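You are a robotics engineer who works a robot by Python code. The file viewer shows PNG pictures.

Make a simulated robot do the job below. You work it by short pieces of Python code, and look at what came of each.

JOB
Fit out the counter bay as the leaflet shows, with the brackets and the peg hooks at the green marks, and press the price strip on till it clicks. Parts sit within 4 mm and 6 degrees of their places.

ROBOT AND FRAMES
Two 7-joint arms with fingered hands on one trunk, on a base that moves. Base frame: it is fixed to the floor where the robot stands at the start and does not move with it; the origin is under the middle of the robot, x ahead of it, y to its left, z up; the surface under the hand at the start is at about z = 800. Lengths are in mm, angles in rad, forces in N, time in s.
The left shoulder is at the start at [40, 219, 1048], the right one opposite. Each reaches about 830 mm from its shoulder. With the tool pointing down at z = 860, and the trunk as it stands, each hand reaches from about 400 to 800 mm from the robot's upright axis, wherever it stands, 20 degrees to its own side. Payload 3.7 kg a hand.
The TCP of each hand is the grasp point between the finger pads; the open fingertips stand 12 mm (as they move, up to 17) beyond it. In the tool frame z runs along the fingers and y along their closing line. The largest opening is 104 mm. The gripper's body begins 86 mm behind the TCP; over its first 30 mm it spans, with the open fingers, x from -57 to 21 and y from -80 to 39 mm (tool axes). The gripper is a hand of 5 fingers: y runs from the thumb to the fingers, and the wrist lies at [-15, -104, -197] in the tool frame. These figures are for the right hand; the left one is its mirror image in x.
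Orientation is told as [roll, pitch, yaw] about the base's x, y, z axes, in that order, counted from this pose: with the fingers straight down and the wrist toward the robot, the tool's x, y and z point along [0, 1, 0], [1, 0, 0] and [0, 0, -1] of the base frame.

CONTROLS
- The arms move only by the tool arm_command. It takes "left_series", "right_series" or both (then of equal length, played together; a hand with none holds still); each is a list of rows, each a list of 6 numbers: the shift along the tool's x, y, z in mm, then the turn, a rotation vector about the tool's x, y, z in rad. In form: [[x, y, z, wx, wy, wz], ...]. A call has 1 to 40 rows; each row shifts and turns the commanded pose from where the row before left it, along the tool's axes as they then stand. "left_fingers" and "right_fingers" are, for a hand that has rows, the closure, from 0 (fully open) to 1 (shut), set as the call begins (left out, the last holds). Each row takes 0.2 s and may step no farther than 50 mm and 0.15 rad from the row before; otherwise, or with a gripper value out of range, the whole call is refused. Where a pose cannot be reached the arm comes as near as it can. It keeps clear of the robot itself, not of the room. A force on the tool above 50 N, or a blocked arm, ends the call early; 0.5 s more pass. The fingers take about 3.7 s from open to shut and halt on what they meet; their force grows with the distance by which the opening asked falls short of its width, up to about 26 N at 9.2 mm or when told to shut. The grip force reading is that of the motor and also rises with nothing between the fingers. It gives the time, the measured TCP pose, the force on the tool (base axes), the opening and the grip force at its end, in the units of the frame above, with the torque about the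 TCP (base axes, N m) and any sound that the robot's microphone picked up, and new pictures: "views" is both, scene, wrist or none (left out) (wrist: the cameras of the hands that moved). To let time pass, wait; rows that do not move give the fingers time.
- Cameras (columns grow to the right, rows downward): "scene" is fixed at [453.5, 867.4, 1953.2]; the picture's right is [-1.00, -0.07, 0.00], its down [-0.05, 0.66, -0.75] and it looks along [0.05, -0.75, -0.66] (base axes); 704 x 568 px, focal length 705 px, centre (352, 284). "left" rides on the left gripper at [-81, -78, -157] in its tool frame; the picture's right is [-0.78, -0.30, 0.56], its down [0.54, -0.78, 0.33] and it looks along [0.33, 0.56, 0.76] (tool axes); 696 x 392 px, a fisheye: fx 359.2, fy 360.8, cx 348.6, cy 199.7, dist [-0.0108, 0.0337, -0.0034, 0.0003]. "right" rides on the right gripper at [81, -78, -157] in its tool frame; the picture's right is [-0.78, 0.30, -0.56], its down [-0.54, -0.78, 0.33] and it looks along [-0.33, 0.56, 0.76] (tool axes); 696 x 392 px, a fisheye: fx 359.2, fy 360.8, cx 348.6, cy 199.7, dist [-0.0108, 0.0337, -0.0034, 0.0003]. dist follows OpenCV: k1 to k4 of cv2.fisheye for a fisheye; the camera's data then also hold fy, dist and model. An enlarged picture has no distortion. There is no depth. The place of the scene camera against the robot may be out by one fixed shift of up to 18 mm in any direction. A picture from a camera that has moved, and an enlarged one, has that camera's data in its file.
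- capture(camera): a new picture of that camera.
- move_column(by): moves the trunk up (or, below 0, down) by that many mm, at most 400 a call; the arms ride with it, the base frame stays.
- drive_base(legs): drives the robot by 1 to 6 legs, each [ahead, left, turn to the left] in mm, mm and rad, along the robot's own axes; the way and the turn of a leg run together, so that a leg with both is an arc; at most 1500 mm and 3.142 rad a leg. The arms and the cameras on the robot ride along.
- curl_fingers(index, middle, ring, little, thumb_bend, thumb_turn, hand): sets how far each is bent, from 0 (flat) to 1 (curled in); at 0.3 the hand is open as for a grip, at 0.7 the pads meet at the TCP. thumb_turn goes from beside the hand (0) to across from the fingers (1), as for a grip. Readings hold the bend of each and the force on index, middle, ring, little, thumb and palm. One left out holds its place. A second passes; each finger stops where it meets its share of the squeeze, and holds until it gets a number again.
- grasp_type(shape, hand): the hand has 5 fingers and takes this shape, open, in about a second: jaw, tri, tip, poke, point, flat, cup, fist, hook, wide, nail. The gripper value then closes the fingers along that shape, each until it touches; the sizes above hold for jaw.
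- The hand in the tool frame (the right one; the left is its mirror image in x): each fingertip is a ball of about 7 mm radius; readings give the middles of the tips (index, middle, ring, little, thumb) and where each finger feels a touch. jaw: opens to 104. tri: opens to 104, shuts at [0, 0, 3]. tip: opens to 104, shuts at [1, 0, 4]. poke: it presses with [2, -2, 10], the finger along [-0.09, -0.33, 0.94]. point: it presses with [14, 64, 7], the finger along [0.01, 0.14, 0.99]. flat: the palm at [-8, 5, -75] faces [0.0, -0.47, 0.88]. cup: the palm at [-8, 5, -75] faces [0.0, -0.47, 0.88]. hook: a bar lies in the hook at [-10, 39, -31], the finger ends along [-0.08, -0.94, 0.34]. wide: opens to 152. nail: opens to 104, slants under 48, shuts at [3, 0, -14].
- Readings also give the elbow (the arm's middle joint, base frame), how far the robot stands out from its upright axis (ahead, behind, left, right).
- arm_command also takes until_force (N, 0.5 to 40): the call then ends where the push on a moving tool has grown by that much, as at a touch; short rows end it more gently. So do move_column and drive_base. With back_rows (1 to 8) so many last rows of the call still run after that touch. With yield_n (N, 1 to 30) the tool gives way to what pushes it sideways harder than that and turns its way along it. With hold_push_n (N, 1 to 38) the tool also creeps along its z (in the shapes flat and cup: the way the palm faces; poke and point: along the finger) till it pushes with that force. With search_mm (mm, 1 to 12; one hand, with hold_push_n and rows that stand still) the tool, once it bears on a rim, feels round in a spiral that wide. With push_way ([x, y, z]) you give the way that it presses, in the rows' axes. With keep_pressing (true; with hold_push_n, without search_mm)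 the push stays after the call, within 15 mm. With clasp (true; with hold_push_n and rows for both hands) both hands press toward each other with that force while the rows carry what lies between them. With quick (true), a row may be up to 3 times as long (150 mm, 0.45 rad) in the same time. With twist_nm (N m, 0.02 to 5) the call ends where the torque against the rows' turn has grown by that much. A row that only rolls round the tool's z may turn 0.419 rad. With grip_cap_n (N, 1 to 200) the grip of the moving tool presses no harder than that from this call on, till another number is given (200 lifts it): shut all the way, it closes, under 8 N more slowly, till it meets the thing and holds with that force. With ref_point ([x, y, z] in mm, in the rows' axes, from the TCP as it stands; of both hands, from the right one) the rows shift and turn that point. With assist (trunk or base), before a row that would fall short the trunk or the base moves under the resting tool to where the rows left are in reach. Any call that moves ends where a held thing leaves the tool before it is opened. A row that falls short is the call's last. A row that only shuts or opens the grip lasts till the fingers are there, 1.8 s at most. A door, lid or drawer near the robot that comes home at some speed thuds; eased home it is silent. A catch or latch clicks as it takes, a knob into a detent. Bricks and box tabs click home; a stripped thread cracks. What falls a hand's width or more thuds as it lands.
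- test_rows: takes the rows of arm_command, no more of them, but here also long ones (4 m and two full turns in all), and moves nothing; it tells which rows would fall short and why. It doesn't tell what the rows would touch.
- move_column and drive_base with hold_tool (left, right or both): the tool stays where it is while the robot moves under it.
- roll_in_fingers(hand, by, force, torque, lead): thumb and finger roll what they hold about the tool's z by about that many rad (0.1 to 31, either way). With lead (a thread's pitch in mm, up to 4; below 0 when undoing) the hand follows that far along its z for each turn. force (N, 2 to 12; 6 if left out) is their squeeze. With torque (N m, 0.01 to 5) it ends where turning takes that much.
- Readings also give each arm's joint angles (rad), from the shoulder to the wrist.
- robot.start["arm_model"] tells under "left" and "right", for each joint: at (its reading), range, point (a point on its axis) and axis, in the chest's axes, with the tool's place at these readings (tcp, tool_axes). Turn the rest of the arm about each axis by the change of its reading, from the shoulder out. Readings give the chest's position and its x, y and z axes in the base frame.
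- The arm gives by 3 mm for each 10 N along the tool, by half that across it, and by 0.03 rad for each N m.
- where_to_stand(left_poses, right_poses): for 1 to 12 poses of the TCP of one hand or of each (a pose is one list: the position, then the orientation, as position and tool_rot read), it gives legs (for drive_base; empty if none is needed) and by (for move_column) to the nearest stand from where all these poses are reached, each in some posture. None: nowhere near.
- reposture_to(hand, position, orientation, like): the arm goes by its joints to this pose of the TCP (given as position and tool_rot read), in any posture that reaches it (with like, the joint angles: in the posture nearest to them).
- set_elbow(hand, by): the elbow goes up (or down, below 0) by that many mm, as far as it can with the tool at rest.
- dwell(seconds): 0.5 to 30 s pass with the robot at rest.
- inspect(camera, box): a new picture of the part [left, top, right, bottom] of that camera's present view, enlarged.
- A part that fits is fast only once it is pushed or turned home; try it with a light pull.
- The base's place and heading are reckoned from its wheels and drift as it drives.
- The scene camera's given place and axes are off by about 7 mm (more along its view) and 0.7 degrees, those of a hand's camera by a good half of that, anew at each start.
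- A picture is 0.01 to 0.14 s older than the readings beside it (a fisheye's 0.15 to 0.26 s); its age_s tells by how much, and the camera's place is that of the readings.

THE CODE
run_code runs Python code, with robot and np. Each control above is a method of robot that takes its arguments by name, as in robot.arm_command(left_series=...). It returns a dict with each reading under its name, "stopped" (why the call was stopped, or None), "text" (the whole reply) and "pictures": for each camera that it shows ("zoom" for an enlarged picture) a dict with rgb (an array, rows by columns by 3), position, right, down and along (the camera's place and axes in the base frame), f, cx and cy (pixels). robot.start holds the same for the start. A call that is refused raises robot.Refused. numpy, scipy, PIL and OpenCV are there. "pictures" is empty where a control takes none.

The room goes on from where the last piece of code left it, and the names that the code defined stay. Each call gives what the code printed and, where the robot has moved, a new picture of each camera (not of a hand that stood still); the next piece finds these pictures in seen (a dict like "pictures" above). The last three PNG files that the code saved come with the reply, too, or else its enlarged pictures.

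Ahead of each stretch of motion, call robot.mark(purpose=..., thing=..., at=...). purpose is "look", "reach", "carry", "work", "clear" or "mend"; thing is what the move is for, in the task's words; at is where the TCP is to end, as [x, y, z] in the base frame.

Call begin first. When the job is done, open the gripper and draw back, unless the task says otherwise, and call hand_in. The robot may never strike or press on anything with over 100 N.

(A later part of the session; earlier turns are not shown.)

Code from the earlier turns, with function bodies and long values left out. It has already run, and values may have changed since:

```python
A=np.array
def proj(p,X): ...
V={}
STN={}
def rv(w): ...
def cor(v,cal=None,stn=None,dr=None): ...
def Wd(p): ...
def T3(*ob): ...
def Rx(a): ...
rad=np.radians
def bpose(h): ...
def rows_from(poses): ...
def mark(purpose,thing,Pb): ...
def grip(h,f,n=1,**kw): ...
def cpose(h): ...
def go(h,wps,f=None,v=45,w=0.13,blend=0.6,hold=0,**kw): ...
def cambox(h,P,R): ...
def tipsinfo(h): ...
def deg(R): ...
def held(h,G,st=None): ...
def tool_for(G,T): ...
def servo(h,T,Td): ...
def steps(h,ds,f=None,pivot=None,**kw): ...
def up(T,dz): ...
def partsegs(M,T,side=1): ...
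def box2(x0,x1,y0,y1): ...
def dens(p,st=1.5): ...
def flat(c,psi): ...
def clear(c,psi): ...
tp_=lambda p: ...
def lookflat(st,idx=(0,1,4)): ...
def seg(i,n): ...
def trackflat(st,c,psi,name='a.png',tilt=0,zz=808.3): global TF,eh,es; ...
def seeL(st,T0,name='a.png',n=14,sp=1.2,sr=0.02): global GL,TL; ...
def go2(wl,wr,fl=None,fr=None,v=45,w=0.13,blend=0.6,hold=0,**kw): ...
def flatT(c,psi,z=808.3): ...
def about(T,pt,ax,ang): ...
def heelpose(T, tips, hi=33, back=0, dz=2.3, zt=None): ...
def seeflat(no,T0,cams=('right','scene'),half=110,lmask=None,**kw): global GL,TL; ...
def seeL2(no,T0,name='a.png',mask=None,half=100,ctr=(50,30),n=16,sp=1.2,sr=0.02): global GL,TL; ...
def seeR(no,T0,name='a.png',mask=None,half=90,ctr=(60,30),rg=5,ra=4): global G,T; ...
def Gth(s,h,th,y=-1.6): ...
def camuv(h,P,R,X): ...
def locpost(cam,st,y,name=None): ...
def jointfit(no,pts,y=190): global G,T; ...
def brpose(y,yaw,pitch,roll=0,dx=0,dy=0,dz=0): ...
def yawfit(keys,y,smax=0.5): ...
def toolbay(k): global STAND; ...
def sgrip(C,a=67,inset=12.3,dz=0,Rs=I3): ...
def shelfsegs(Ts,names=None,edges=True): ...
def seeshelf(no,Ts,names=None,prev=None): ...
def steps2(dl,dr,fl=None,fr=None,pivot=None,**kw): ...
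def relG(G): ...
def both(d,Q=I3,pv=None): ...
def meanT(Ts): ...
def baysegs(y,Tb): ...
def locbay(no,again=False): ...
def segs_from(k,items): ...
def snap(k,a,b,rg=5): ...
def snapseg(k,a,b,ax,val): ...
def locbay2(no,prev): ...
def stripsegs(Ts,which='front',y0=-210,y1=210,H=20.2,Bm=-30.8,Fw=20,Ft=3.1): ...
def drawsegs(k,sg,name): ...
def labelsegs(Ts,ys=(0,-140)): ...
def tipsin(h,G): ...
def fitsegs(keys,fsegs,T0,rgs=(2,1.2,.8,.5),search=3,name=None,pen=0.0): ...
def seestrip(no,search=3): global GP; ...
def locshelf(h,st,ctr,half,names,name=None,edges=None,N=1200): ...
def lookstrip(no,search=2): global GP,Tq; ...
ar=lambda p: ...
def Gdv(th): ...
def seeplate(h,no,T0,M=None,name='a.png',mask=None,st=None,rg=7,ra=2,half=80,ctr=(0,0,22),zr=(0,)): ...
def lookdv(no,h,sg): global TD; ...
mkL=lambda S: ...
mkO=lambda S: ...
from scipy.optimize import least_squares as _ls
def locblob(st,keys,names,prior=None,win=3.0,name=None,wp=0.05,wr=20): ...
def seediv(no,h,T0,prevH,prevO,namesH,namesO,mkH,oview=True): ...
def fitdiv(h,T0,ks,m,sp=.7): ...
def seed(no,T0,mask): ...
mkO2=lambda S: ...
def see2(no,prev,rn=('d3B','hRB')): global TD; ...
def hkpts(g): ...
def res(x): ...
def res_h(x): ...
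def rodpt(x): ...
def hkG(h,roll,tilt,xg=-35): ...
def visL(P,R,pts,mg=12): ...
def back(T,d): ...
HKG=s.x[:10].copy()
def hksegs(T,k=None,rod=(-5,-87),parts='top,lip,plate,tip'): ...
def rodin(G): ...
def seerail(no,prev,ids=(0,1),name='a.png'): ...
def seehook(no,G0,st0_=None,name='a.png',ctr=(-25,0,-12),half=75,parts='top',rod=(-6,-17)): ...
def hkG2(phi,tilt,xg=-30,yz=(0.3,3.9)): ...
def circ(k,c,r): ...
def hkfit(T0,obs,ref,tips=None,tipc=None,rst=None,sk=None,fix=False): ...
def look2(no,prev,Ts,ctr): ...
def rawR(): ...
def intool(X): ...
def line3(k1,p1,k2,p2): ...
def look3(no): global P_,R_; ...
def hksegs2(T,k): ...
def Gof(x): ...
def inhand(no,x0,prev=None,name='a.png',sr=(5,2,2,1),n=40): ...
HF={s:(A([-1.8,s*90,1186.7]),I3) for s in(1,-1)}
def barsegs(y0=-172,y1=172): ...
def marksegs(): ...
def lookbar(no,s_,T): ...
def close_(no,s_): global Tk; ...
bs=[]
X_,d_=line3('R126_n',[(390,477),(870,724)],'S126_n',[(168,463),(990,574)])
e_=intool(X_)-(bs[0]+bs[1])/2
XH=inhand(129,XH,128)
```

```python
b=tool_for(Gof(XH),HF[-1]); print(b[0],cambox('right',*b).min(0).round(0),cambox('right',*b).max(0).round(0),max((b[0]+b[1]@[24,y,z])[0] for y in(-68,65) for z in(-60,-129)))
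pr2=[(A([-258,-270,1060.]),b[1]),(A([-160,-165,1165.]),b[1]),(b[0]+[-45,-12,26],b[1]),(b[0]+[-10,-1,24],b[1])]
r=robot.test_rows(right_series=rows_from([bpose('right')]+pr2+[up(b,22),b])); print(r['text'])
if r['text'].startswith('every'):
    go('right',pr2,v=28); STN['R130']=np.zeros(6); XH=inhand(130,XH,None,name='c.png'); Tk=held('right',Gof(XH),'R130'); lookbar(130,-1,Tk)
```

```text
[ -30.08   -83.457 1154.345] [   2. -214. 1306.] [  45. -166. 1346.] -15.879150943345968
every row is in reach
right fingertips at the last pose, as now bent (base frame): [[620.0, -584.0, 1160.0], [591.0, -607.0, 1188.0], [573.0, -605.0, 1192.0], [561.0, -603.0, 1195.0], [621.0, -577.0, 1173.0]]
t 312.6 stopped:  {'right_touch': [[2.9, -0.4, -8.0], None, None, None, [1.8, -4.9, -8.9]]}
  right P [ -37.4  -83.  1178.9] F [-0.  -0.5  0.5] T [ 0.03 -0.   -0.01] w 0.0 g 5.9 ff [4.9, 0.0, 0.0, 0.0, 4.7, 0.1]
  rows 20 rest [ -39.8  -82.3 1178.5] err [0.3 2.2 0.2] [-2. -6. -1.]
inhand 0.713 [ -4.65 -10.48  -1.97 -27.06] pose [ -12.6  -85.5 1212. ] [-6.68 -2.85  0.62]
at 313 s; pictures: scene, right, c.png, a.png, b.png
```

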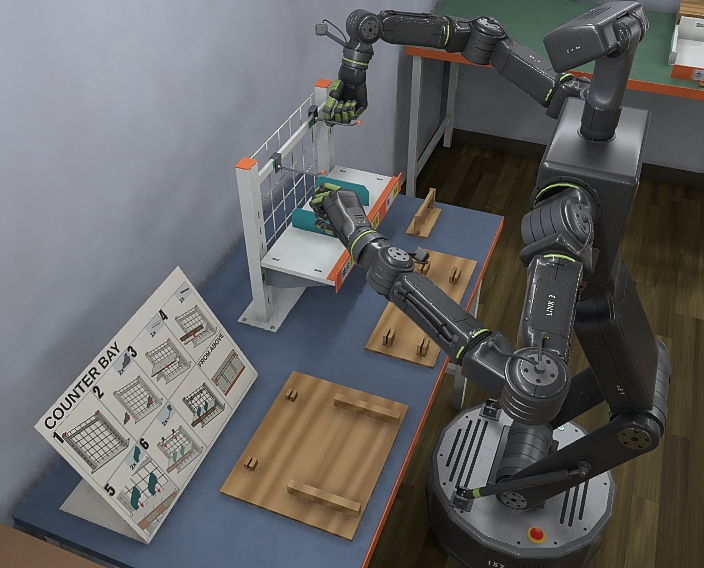

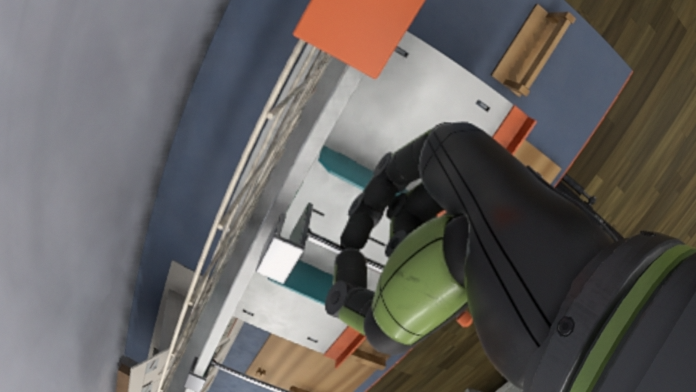

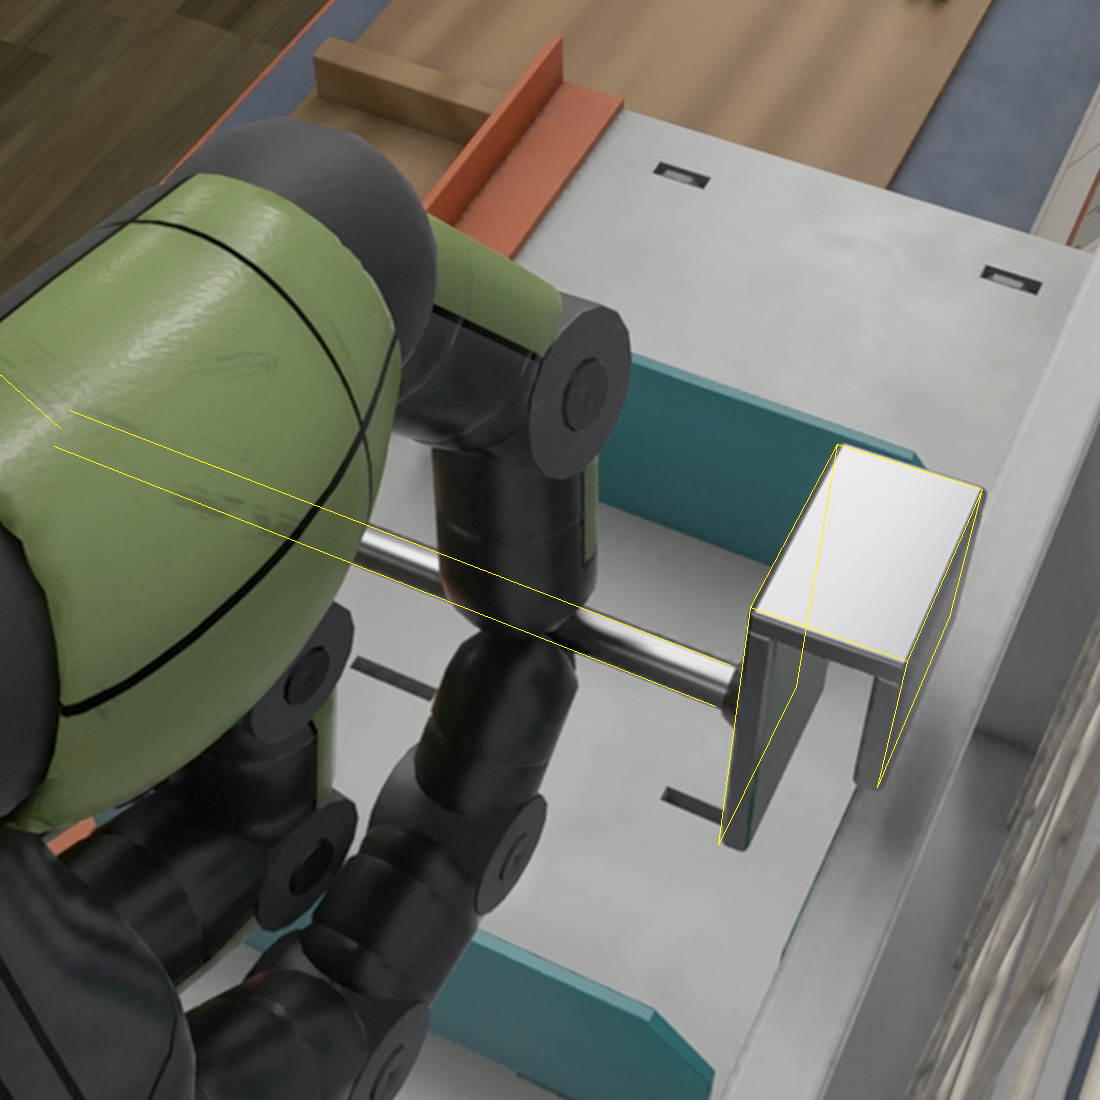

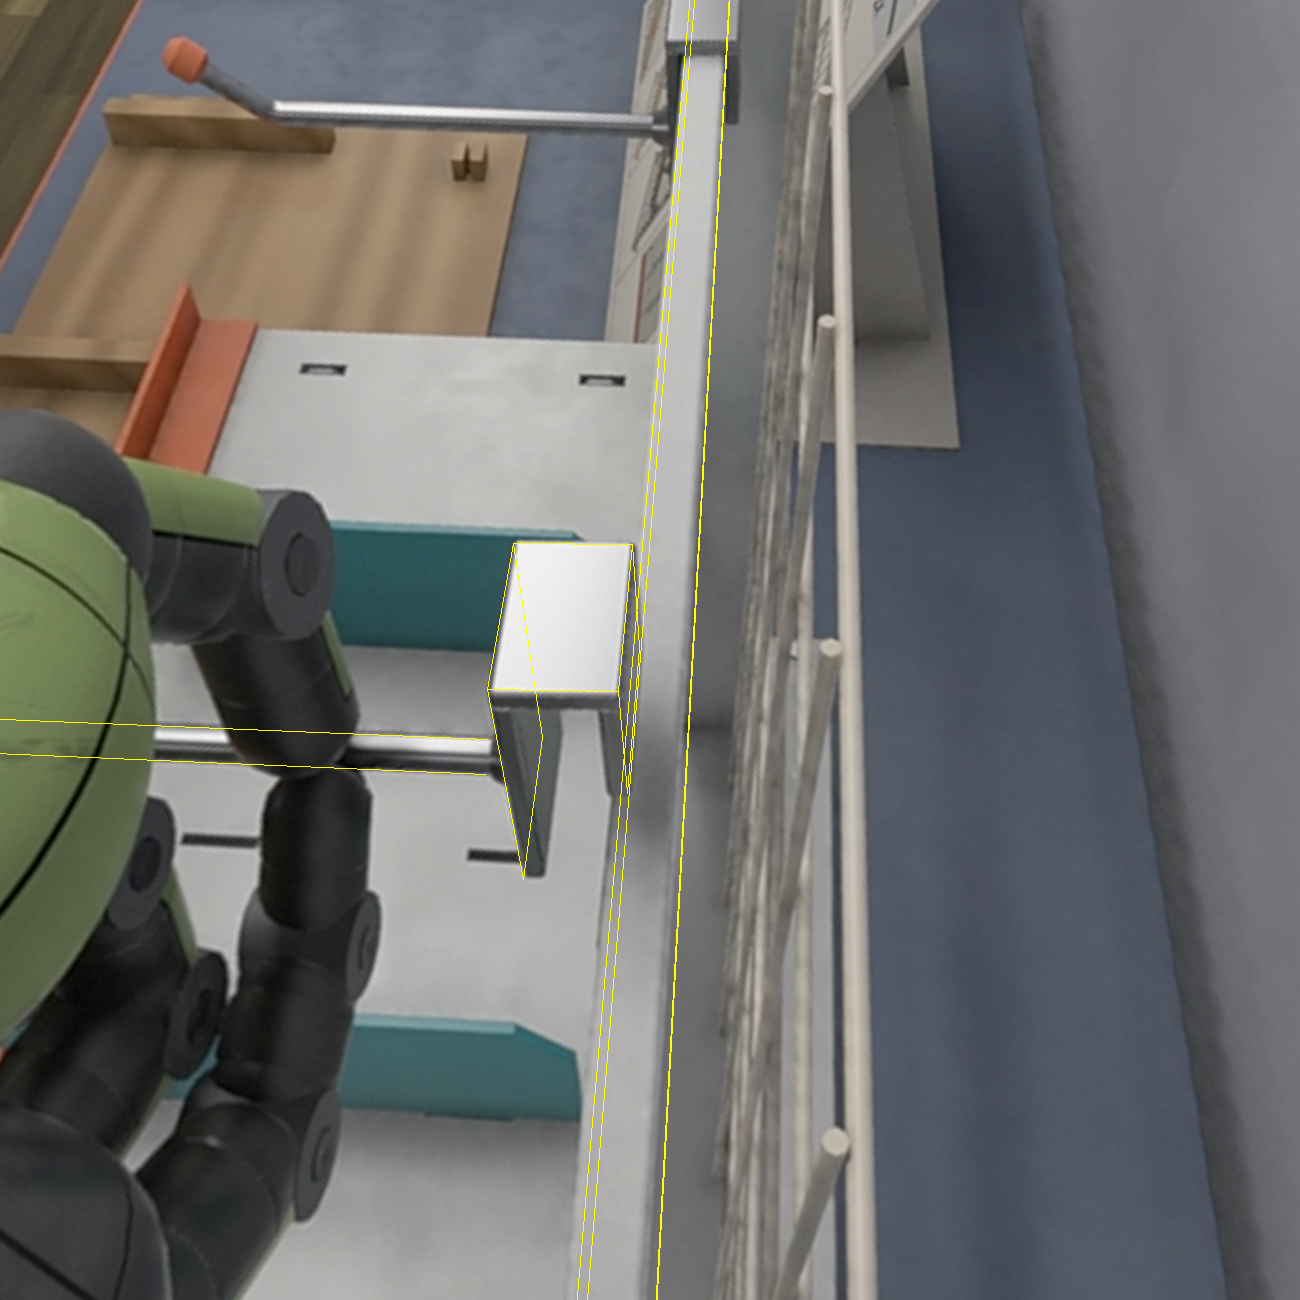

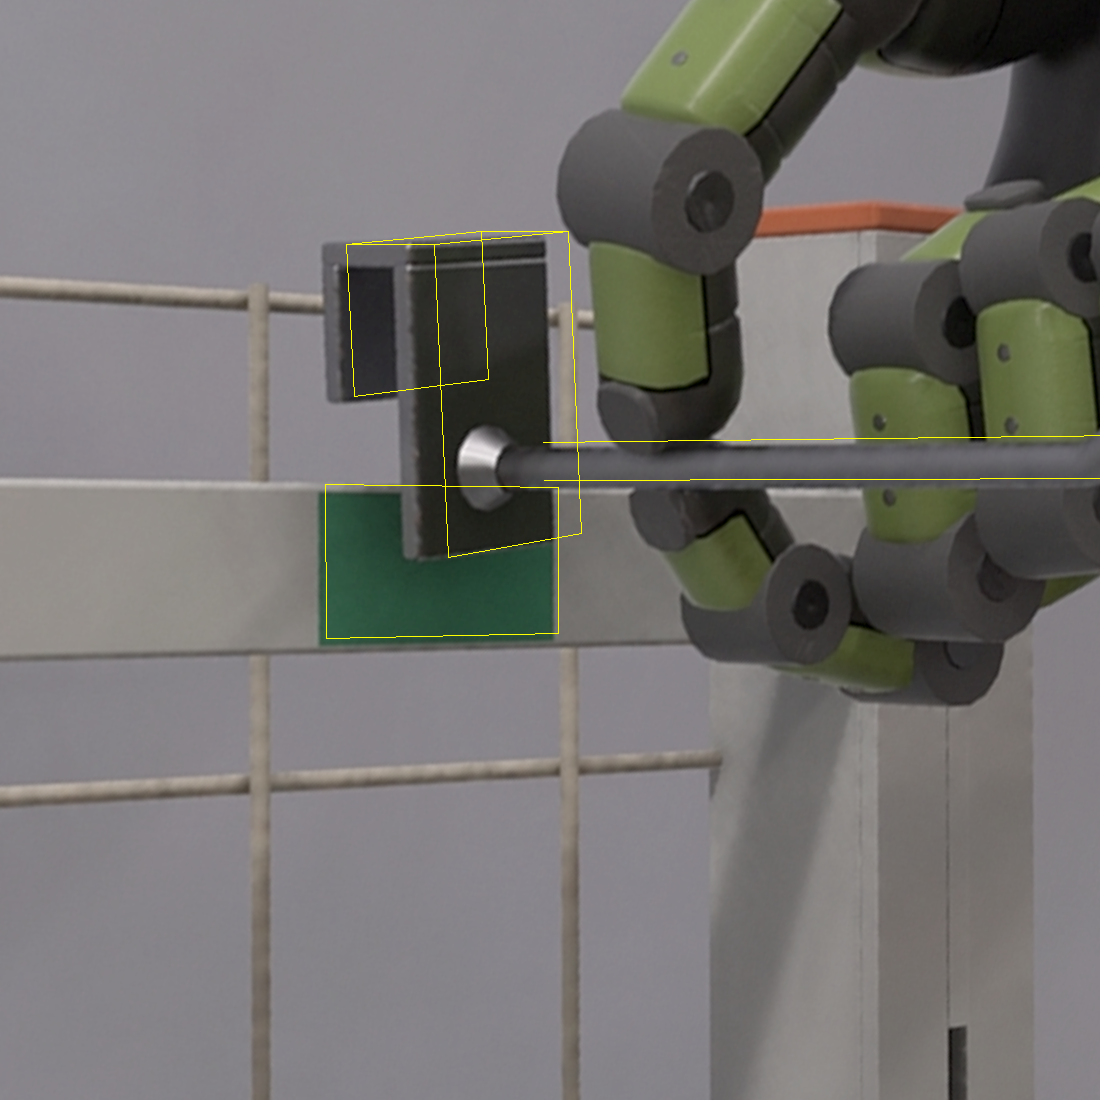

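```python
def off(k,du,dv): c0=V[k].setdefault('c0',(V[k]['cx'],V[k]['cy'])); V[k]['cx'],V[k]['cy']=c0[0]+du,c0[1]+dv
off('L130_bar',-6,6.5); off('R130_bar',-5,0); pp=hkpts(HKG)
obsL=[('L130_bar',pp[n],uv) for n,uv in dict(bl=(324,242),fl=(412,243),fr=(545,238),dl=(420,560),dr=(556,542),lip=(329,402)).items()]
obsR=[('R130_bar',pp[n],proj(cor(V['R130_bar']),Wd(Tk[0]+Tk[1]@A(pp[n],float)))+[5,0]) for n in('fl','fr','bl','br','dr','lipr','cone')]
def fit2(T0,obsL,obsR):
    def f(x):
        T=(T0[0]+x[:3],rv(x[3:6])@T0[1]); r=[x[6]/15]
        for k,p,uv in obsL: r+=list(proj(cor(V[k]),Wd(T[0]+T[1]@A(p,float)))-uv)
        for k,p,uv in obsR: r+=list(proj(cor(V[k]),Wd(T[0]+T[1]@A(p,float)))-uv+[0,x[6]])
        return A(r)
    s=_ls(f,np.zeros(7),x_scale=[1,1,1,.01,.01,.01,5]); T=(T0[0]+s.x[:3],rv(s.x[3:6])@T0[1]); print(np.abs(s.fun).max().round(1),s.x[6].round(1),T[0].round(1),deg(T[1])); return T
Tn=fit2(Tk,obsL,obsR); drawsegs('L130_bar',hksegs(Tn,'L130_bar')+marksegs(),'a.png')
```

```text
3.6 20.7 [ -12.3  -83.  1212.4] [-5.5  -2.89  0.64]
at 313 s; pictures: a.png
```

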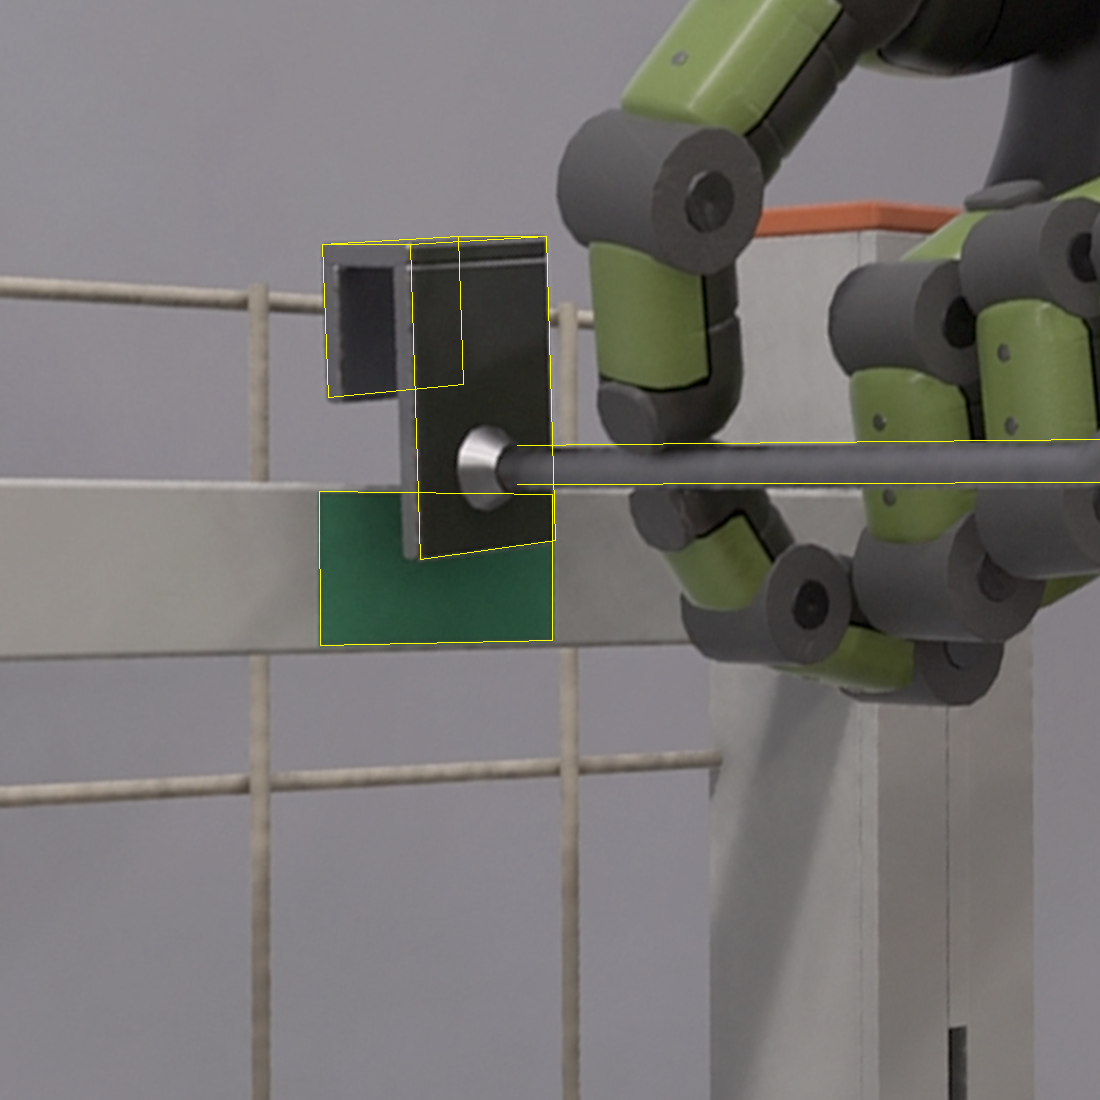

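```python
Wg=servo('right',Tn,(A([-1.9,-90,1207.0]),Rx(rad(0.7)))); print(Wg[0],cambox('right',*Wg).min(0).round(0),max((Wg[0]+Wg[1]@[24,y,z])[0] for y in(-68,65) for z in(-60,-129)))
mark('work','second peg hook',Wg[0]-[0,0,21])
go('right',[Wg],v=4,w=0.04,until_force=2)
STN['R131']=np.zeros(6); XH=inhand(131,XH,None,name='c.png'); close_(131,-1)
```

```text
[ -31.326  -87.584 1174.446] [   8. -237. 1310.] -12.857098055278168
t 313.9 stopped:  {'right_touch': [[3.5, 0.3, -8.2], None, None, None, [2.2, -4.9, -9.2]]}
  right P [ -31.4  -84.6 1174.5] F [-0.5  0.3 -1.6] T [ 0.05  0.01 -0.02] w 0.0 g 6.0 ff [5.0, 0.1, 0.1, 0.1, 4.7, 0.0]
  rows 5 rest [ -32.9  -84.  1173.9] err [-1.6  3.6 -0.5] [-4. -6.  4.]
inhand 0.713 [ -3.77 -10.12  -1.81 -27.13] pose [  -4.1  -91.4 1205.5] [ 0.29 -0.09 -0.08]
[  -4.1  -91.4 1205.5]
at 314 s; pictures: scene, right, a.png, b.png, c.png
```

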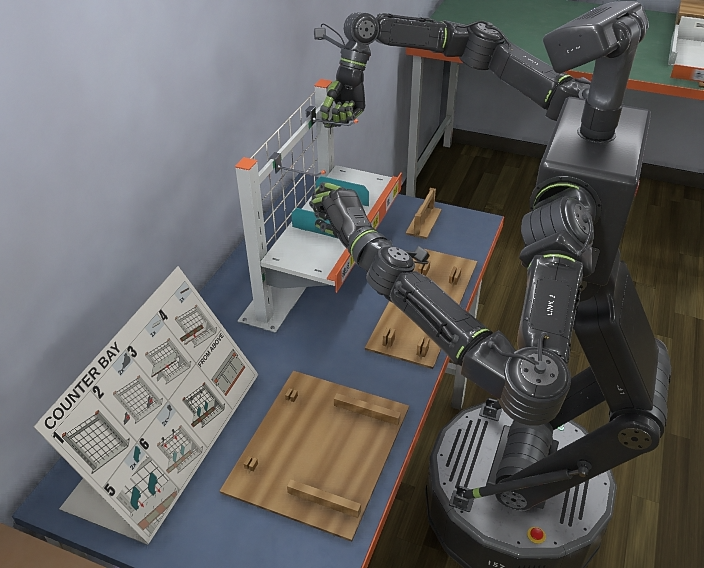

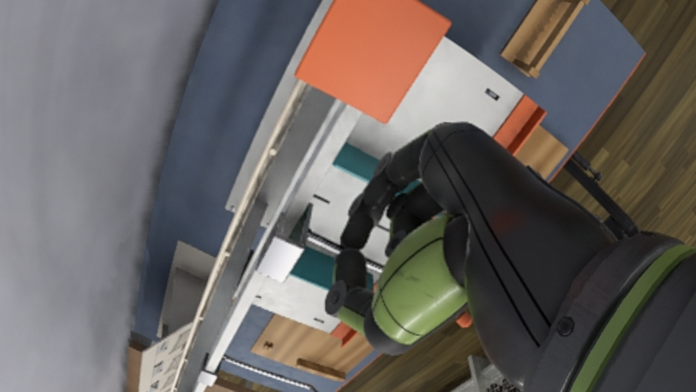

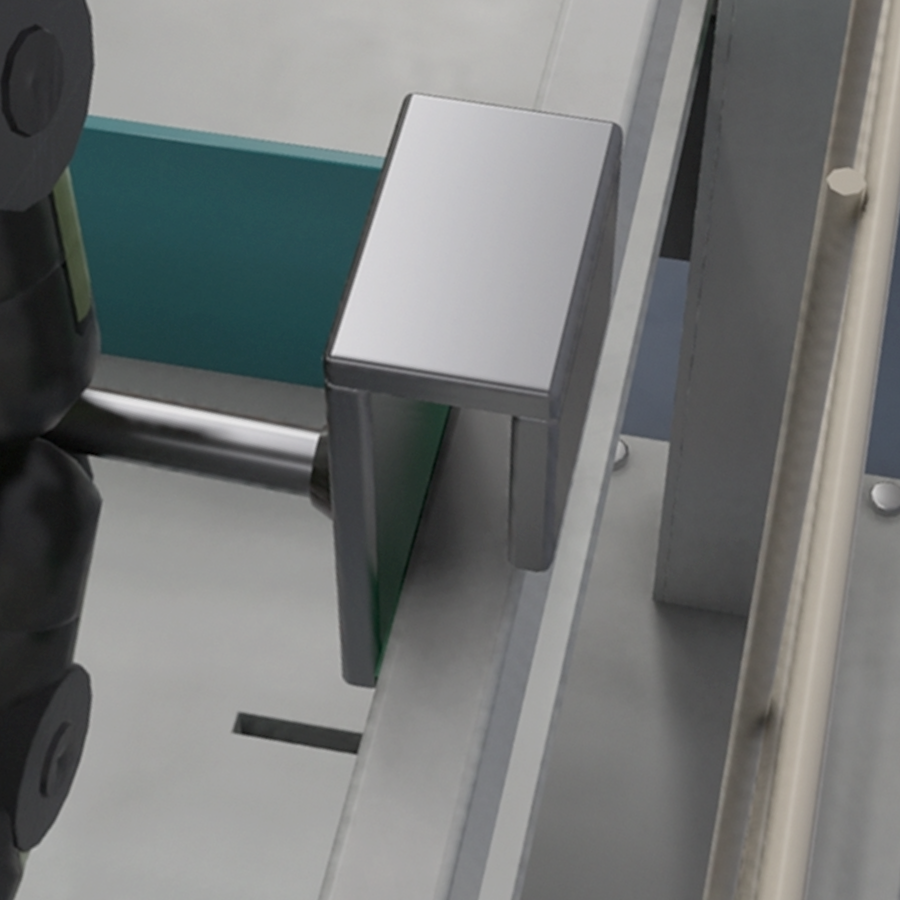

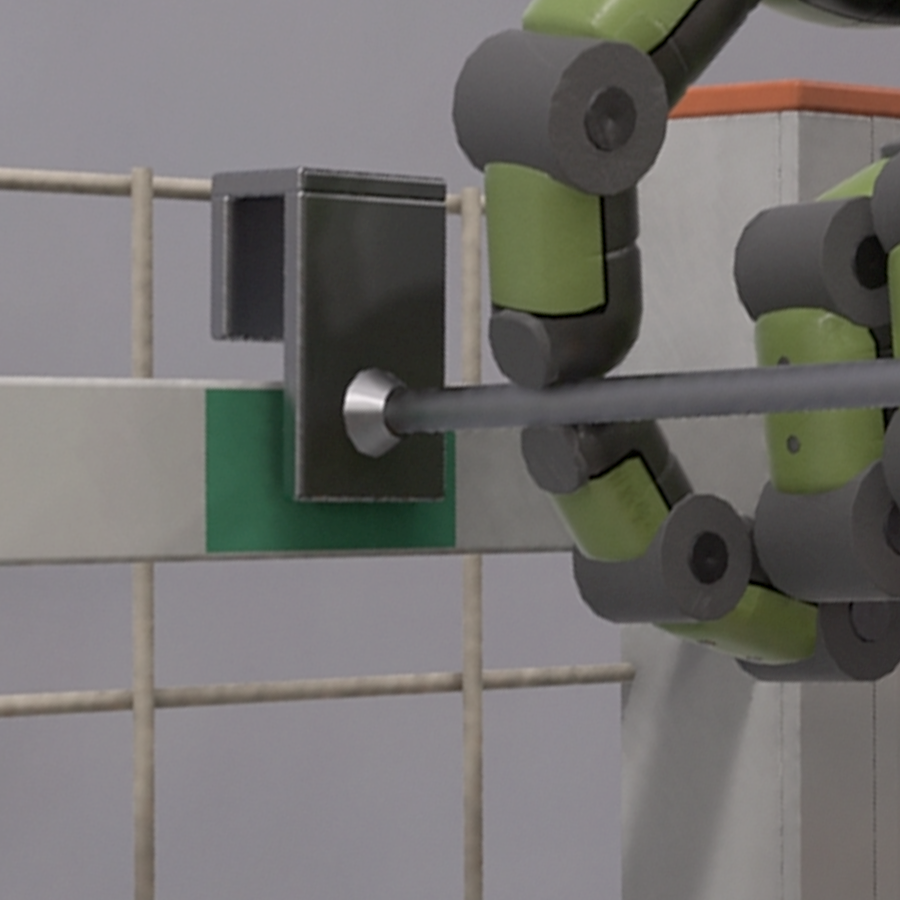

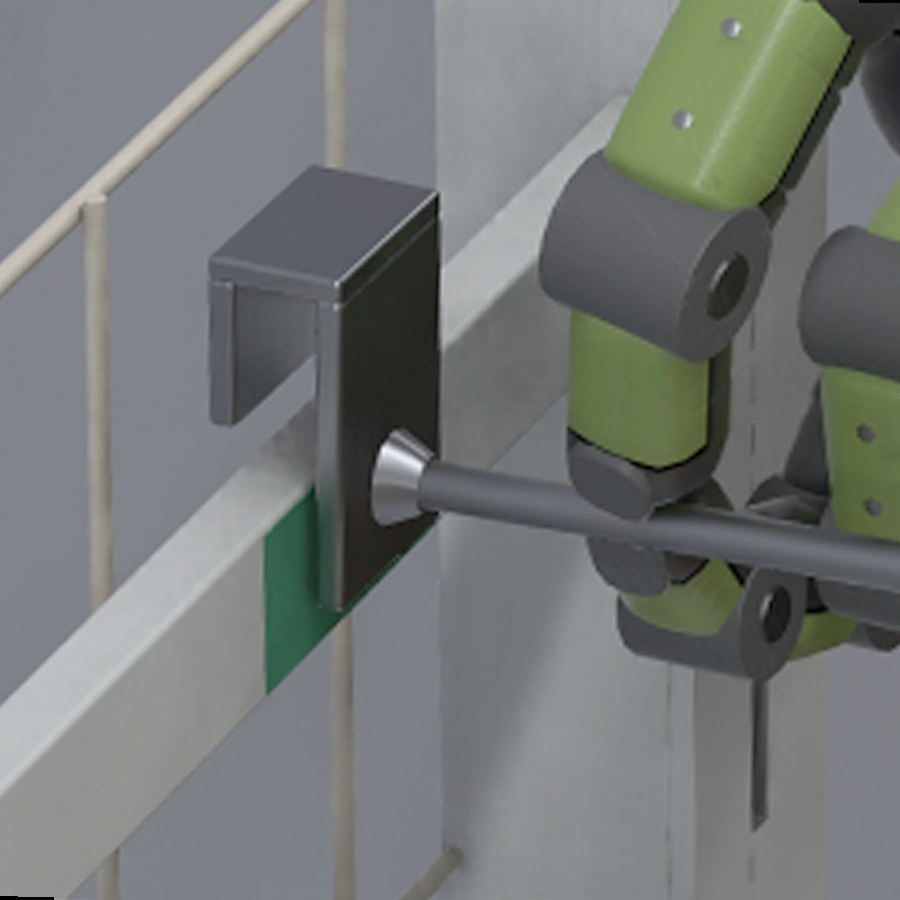

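```python
steps('right',[[0.9,0.6,-0.6],[0.8,0.6,-0.6],[0.7,0.6,-0.5]],until_force=2); close_(132,-1)
```

```text
t 315.2 stopped: stopped in row 3 (right hand): the force on the tool changed by as much as was asked; the commanded pose now l {'right_touch': [[3.7, 0.5, -8.2], None, None, None, [3.2, -5.0, -8.8]]}
  right P [ -30.5  -84.3 1174.4] F [ 0.1 -0.6  0.7] T [-0.01  0.01 -0.01] w 0.0 g 6.1 ff [5.1, 0.0, 0.0, 0.1, 5.1, 0.1]
  rest [ -31.8  -83.8 1173.2] cmd [ -29.5  -86.3 1173.2]
[  -3.1  -91.1 1204.8]
at 315 s; pictures: scene, a.png, b.png, c.png
```

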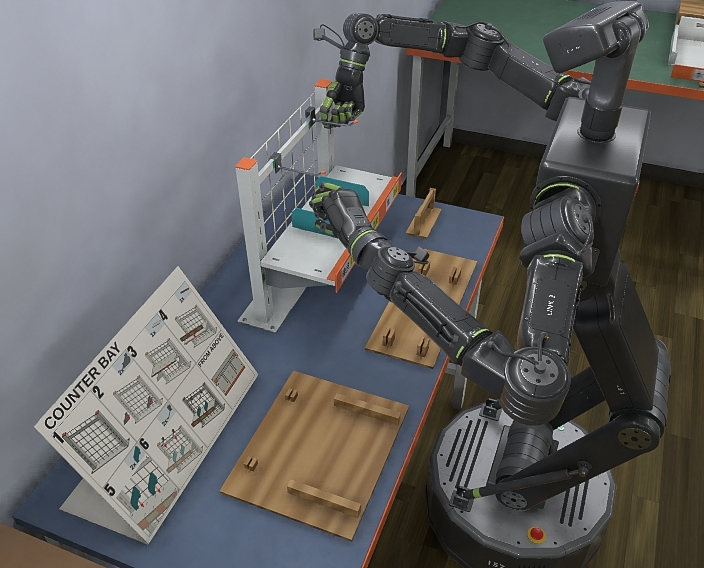

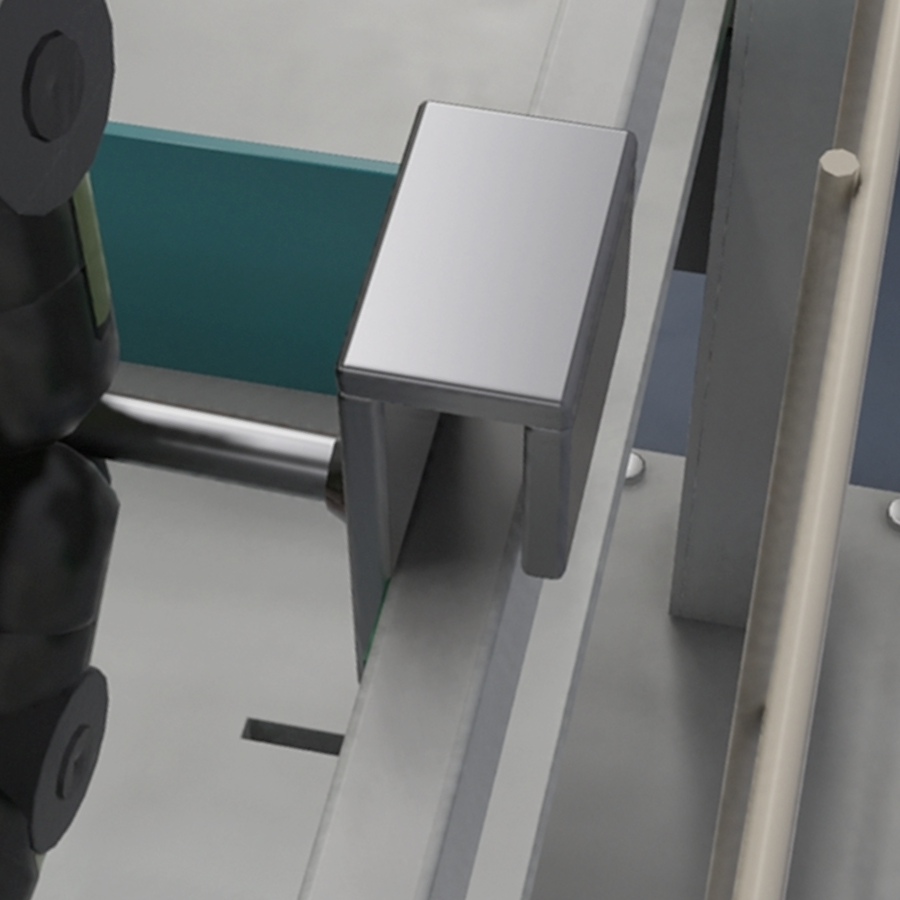

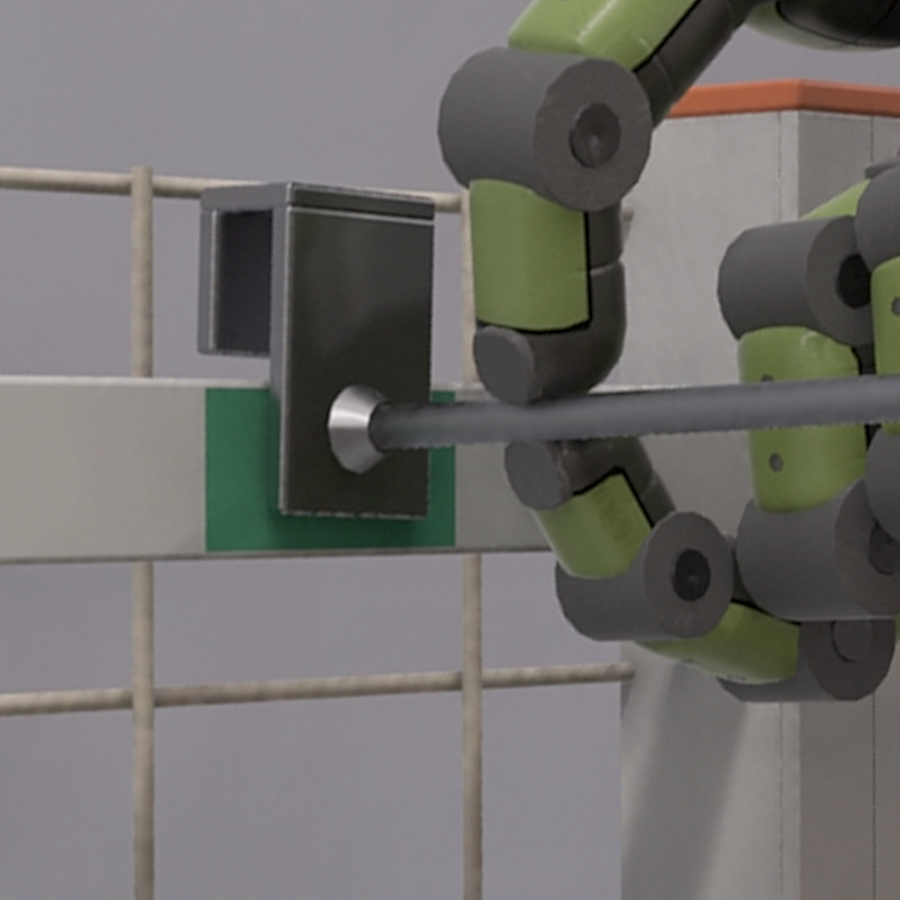

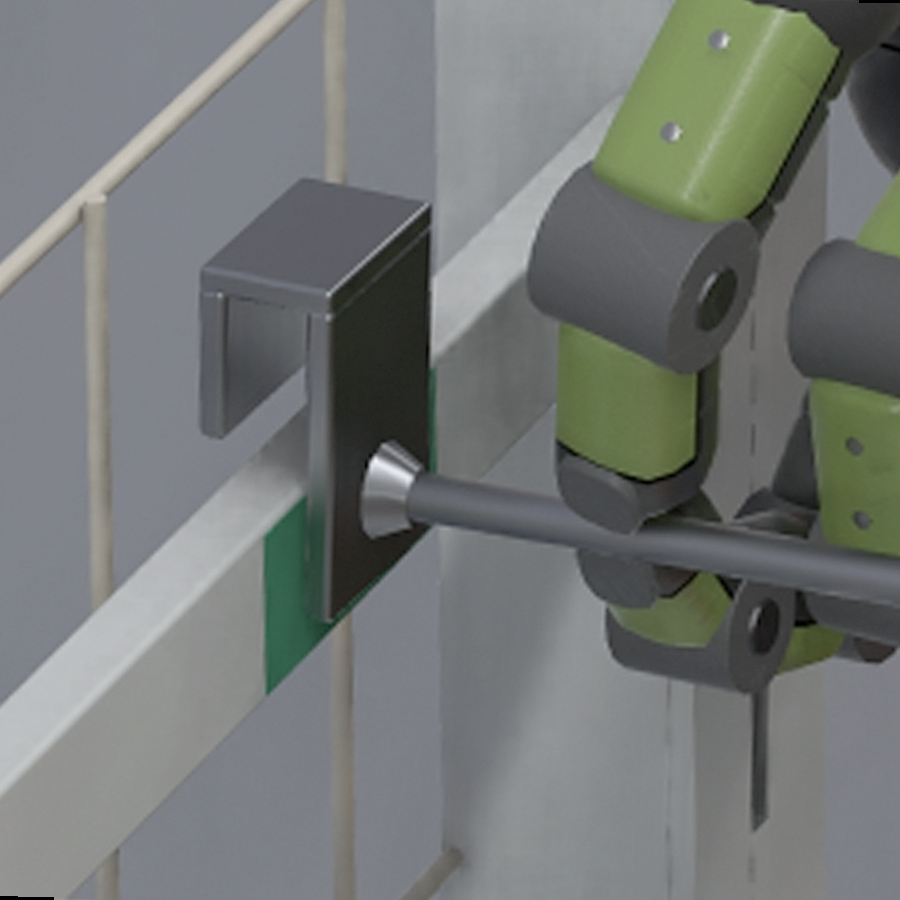

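```python
steps('right',[[0.1,0.5,-2]]*2+[[0,0.2,-2.5]]*3,until_force=3); close_(133,-1)
```

```text
t 316.5 stopped:  {'right_touch': [[1.9, 0.5, -8.2], None, None, None, [3.3, -5.3, -8.3]]}
  right P [ -30.5  -84.7 1163. ] F [-2.5  0.   0. ] T [-0.01  0.02 -0.05] w 0.0 g 5.9 ff [5.1, 0.0, 0.0, 0.0, 5.5, 0.1]
  rest [ -32.4  -84.7 1162.8] cmd [ -29.3  -84.7 1161.7]
[  -3.7  -92.2 1194.5]
at 317 s; pictures: scene, right, a.png, b.png, c.png
```

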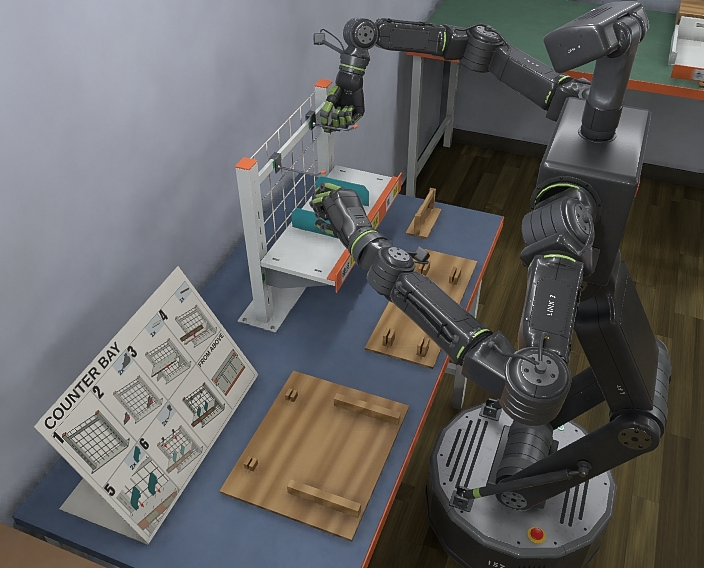

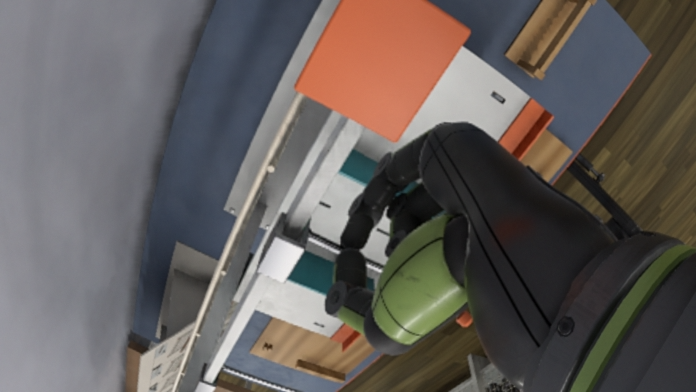

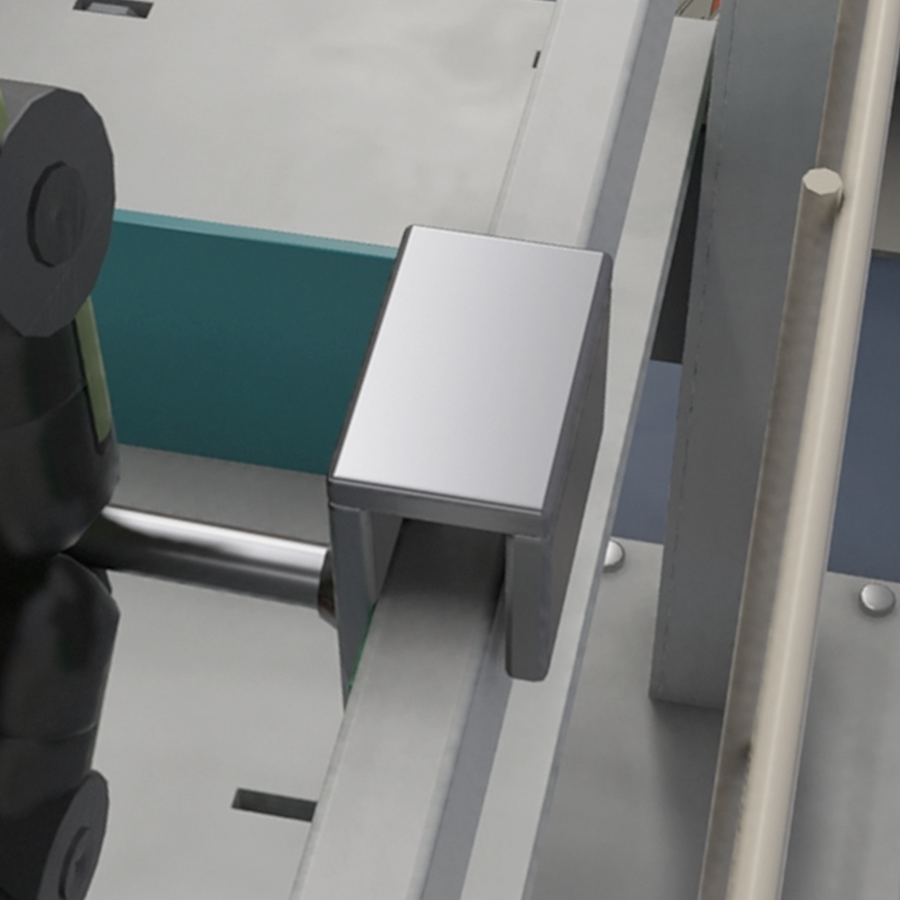

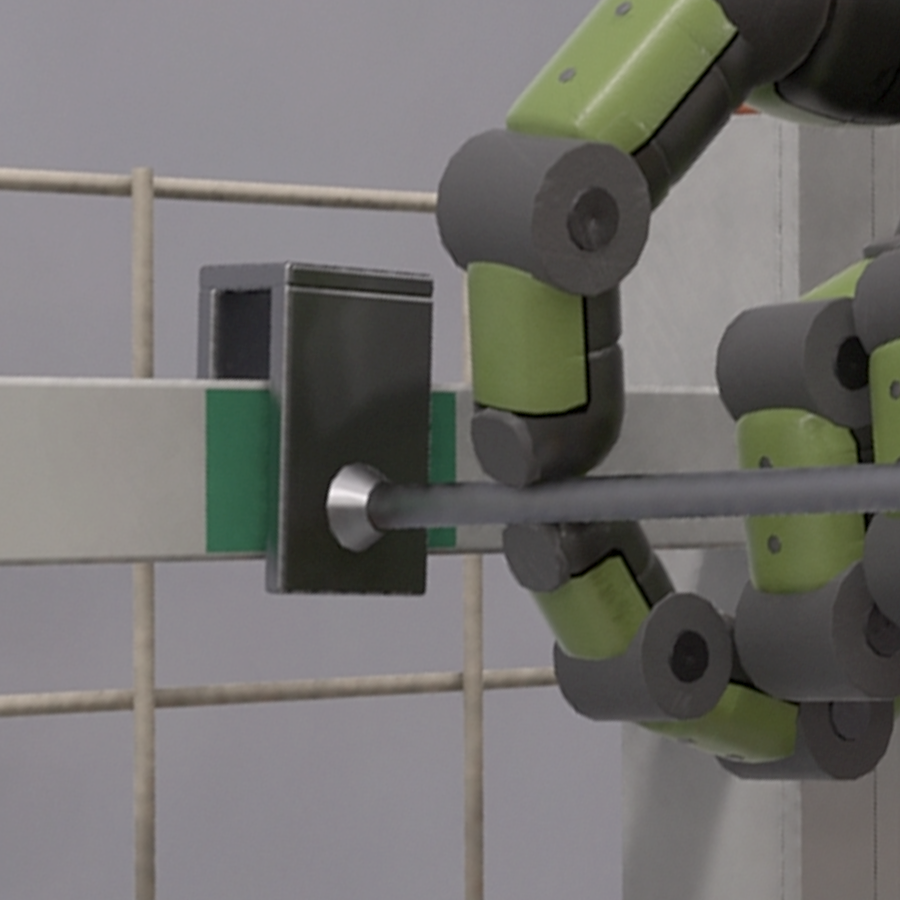

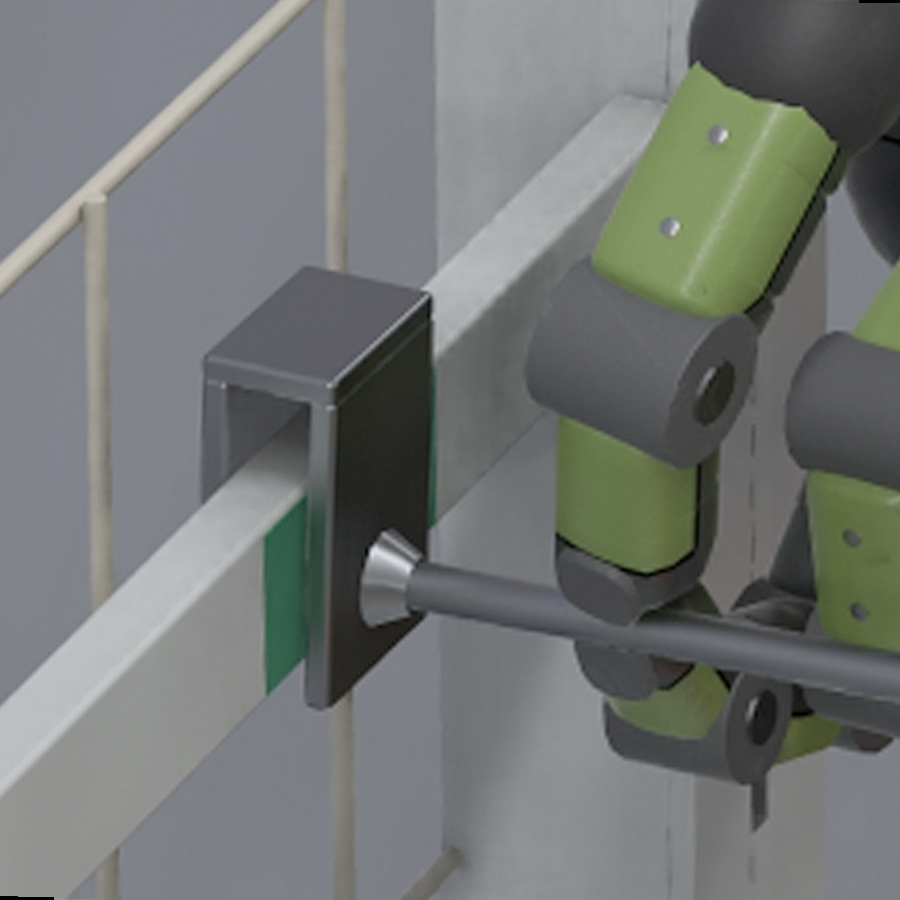

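```python
print(cpose('right')[0] if isinstance(cpose('right'),tuple) else cpose('right'))
mark('carry','second peg hook',[-30.5,-83.8,1149.7])
r=steps('right',[[-0.3,0.3,-2.5]]*3+[[-0.1,0,-1.5]]*3,until_force=3)
close_(134,-1)
```

```text
[ -29.349  -84.718 1161.691]
t 318.3 stopped: stopped in row 6 (right hand): the force on the tool changed by as much as was asked; the commanded pose now l {'right_touch': [[1.3, -1.2, -9.0], None, None, None, [4.4, -4.9, -9.8]]}
  right P [ -31.9  -84.7 1153.9] F [1.6 0.1 1. ] T [ 0.01 -0.04  0.01] w 0.0 g 5.7 ff [5.1, 0.0, 0.0, 0.1, 6.4, 0.1]
  rest [ -31.6  -83.5 1153.5] cmd [ -30.3  -83.8 1153.4]
[  -2.8  -90.9 1185.1]
at 318 s; pictures: scene, right, a.png, b.png, c.png
```

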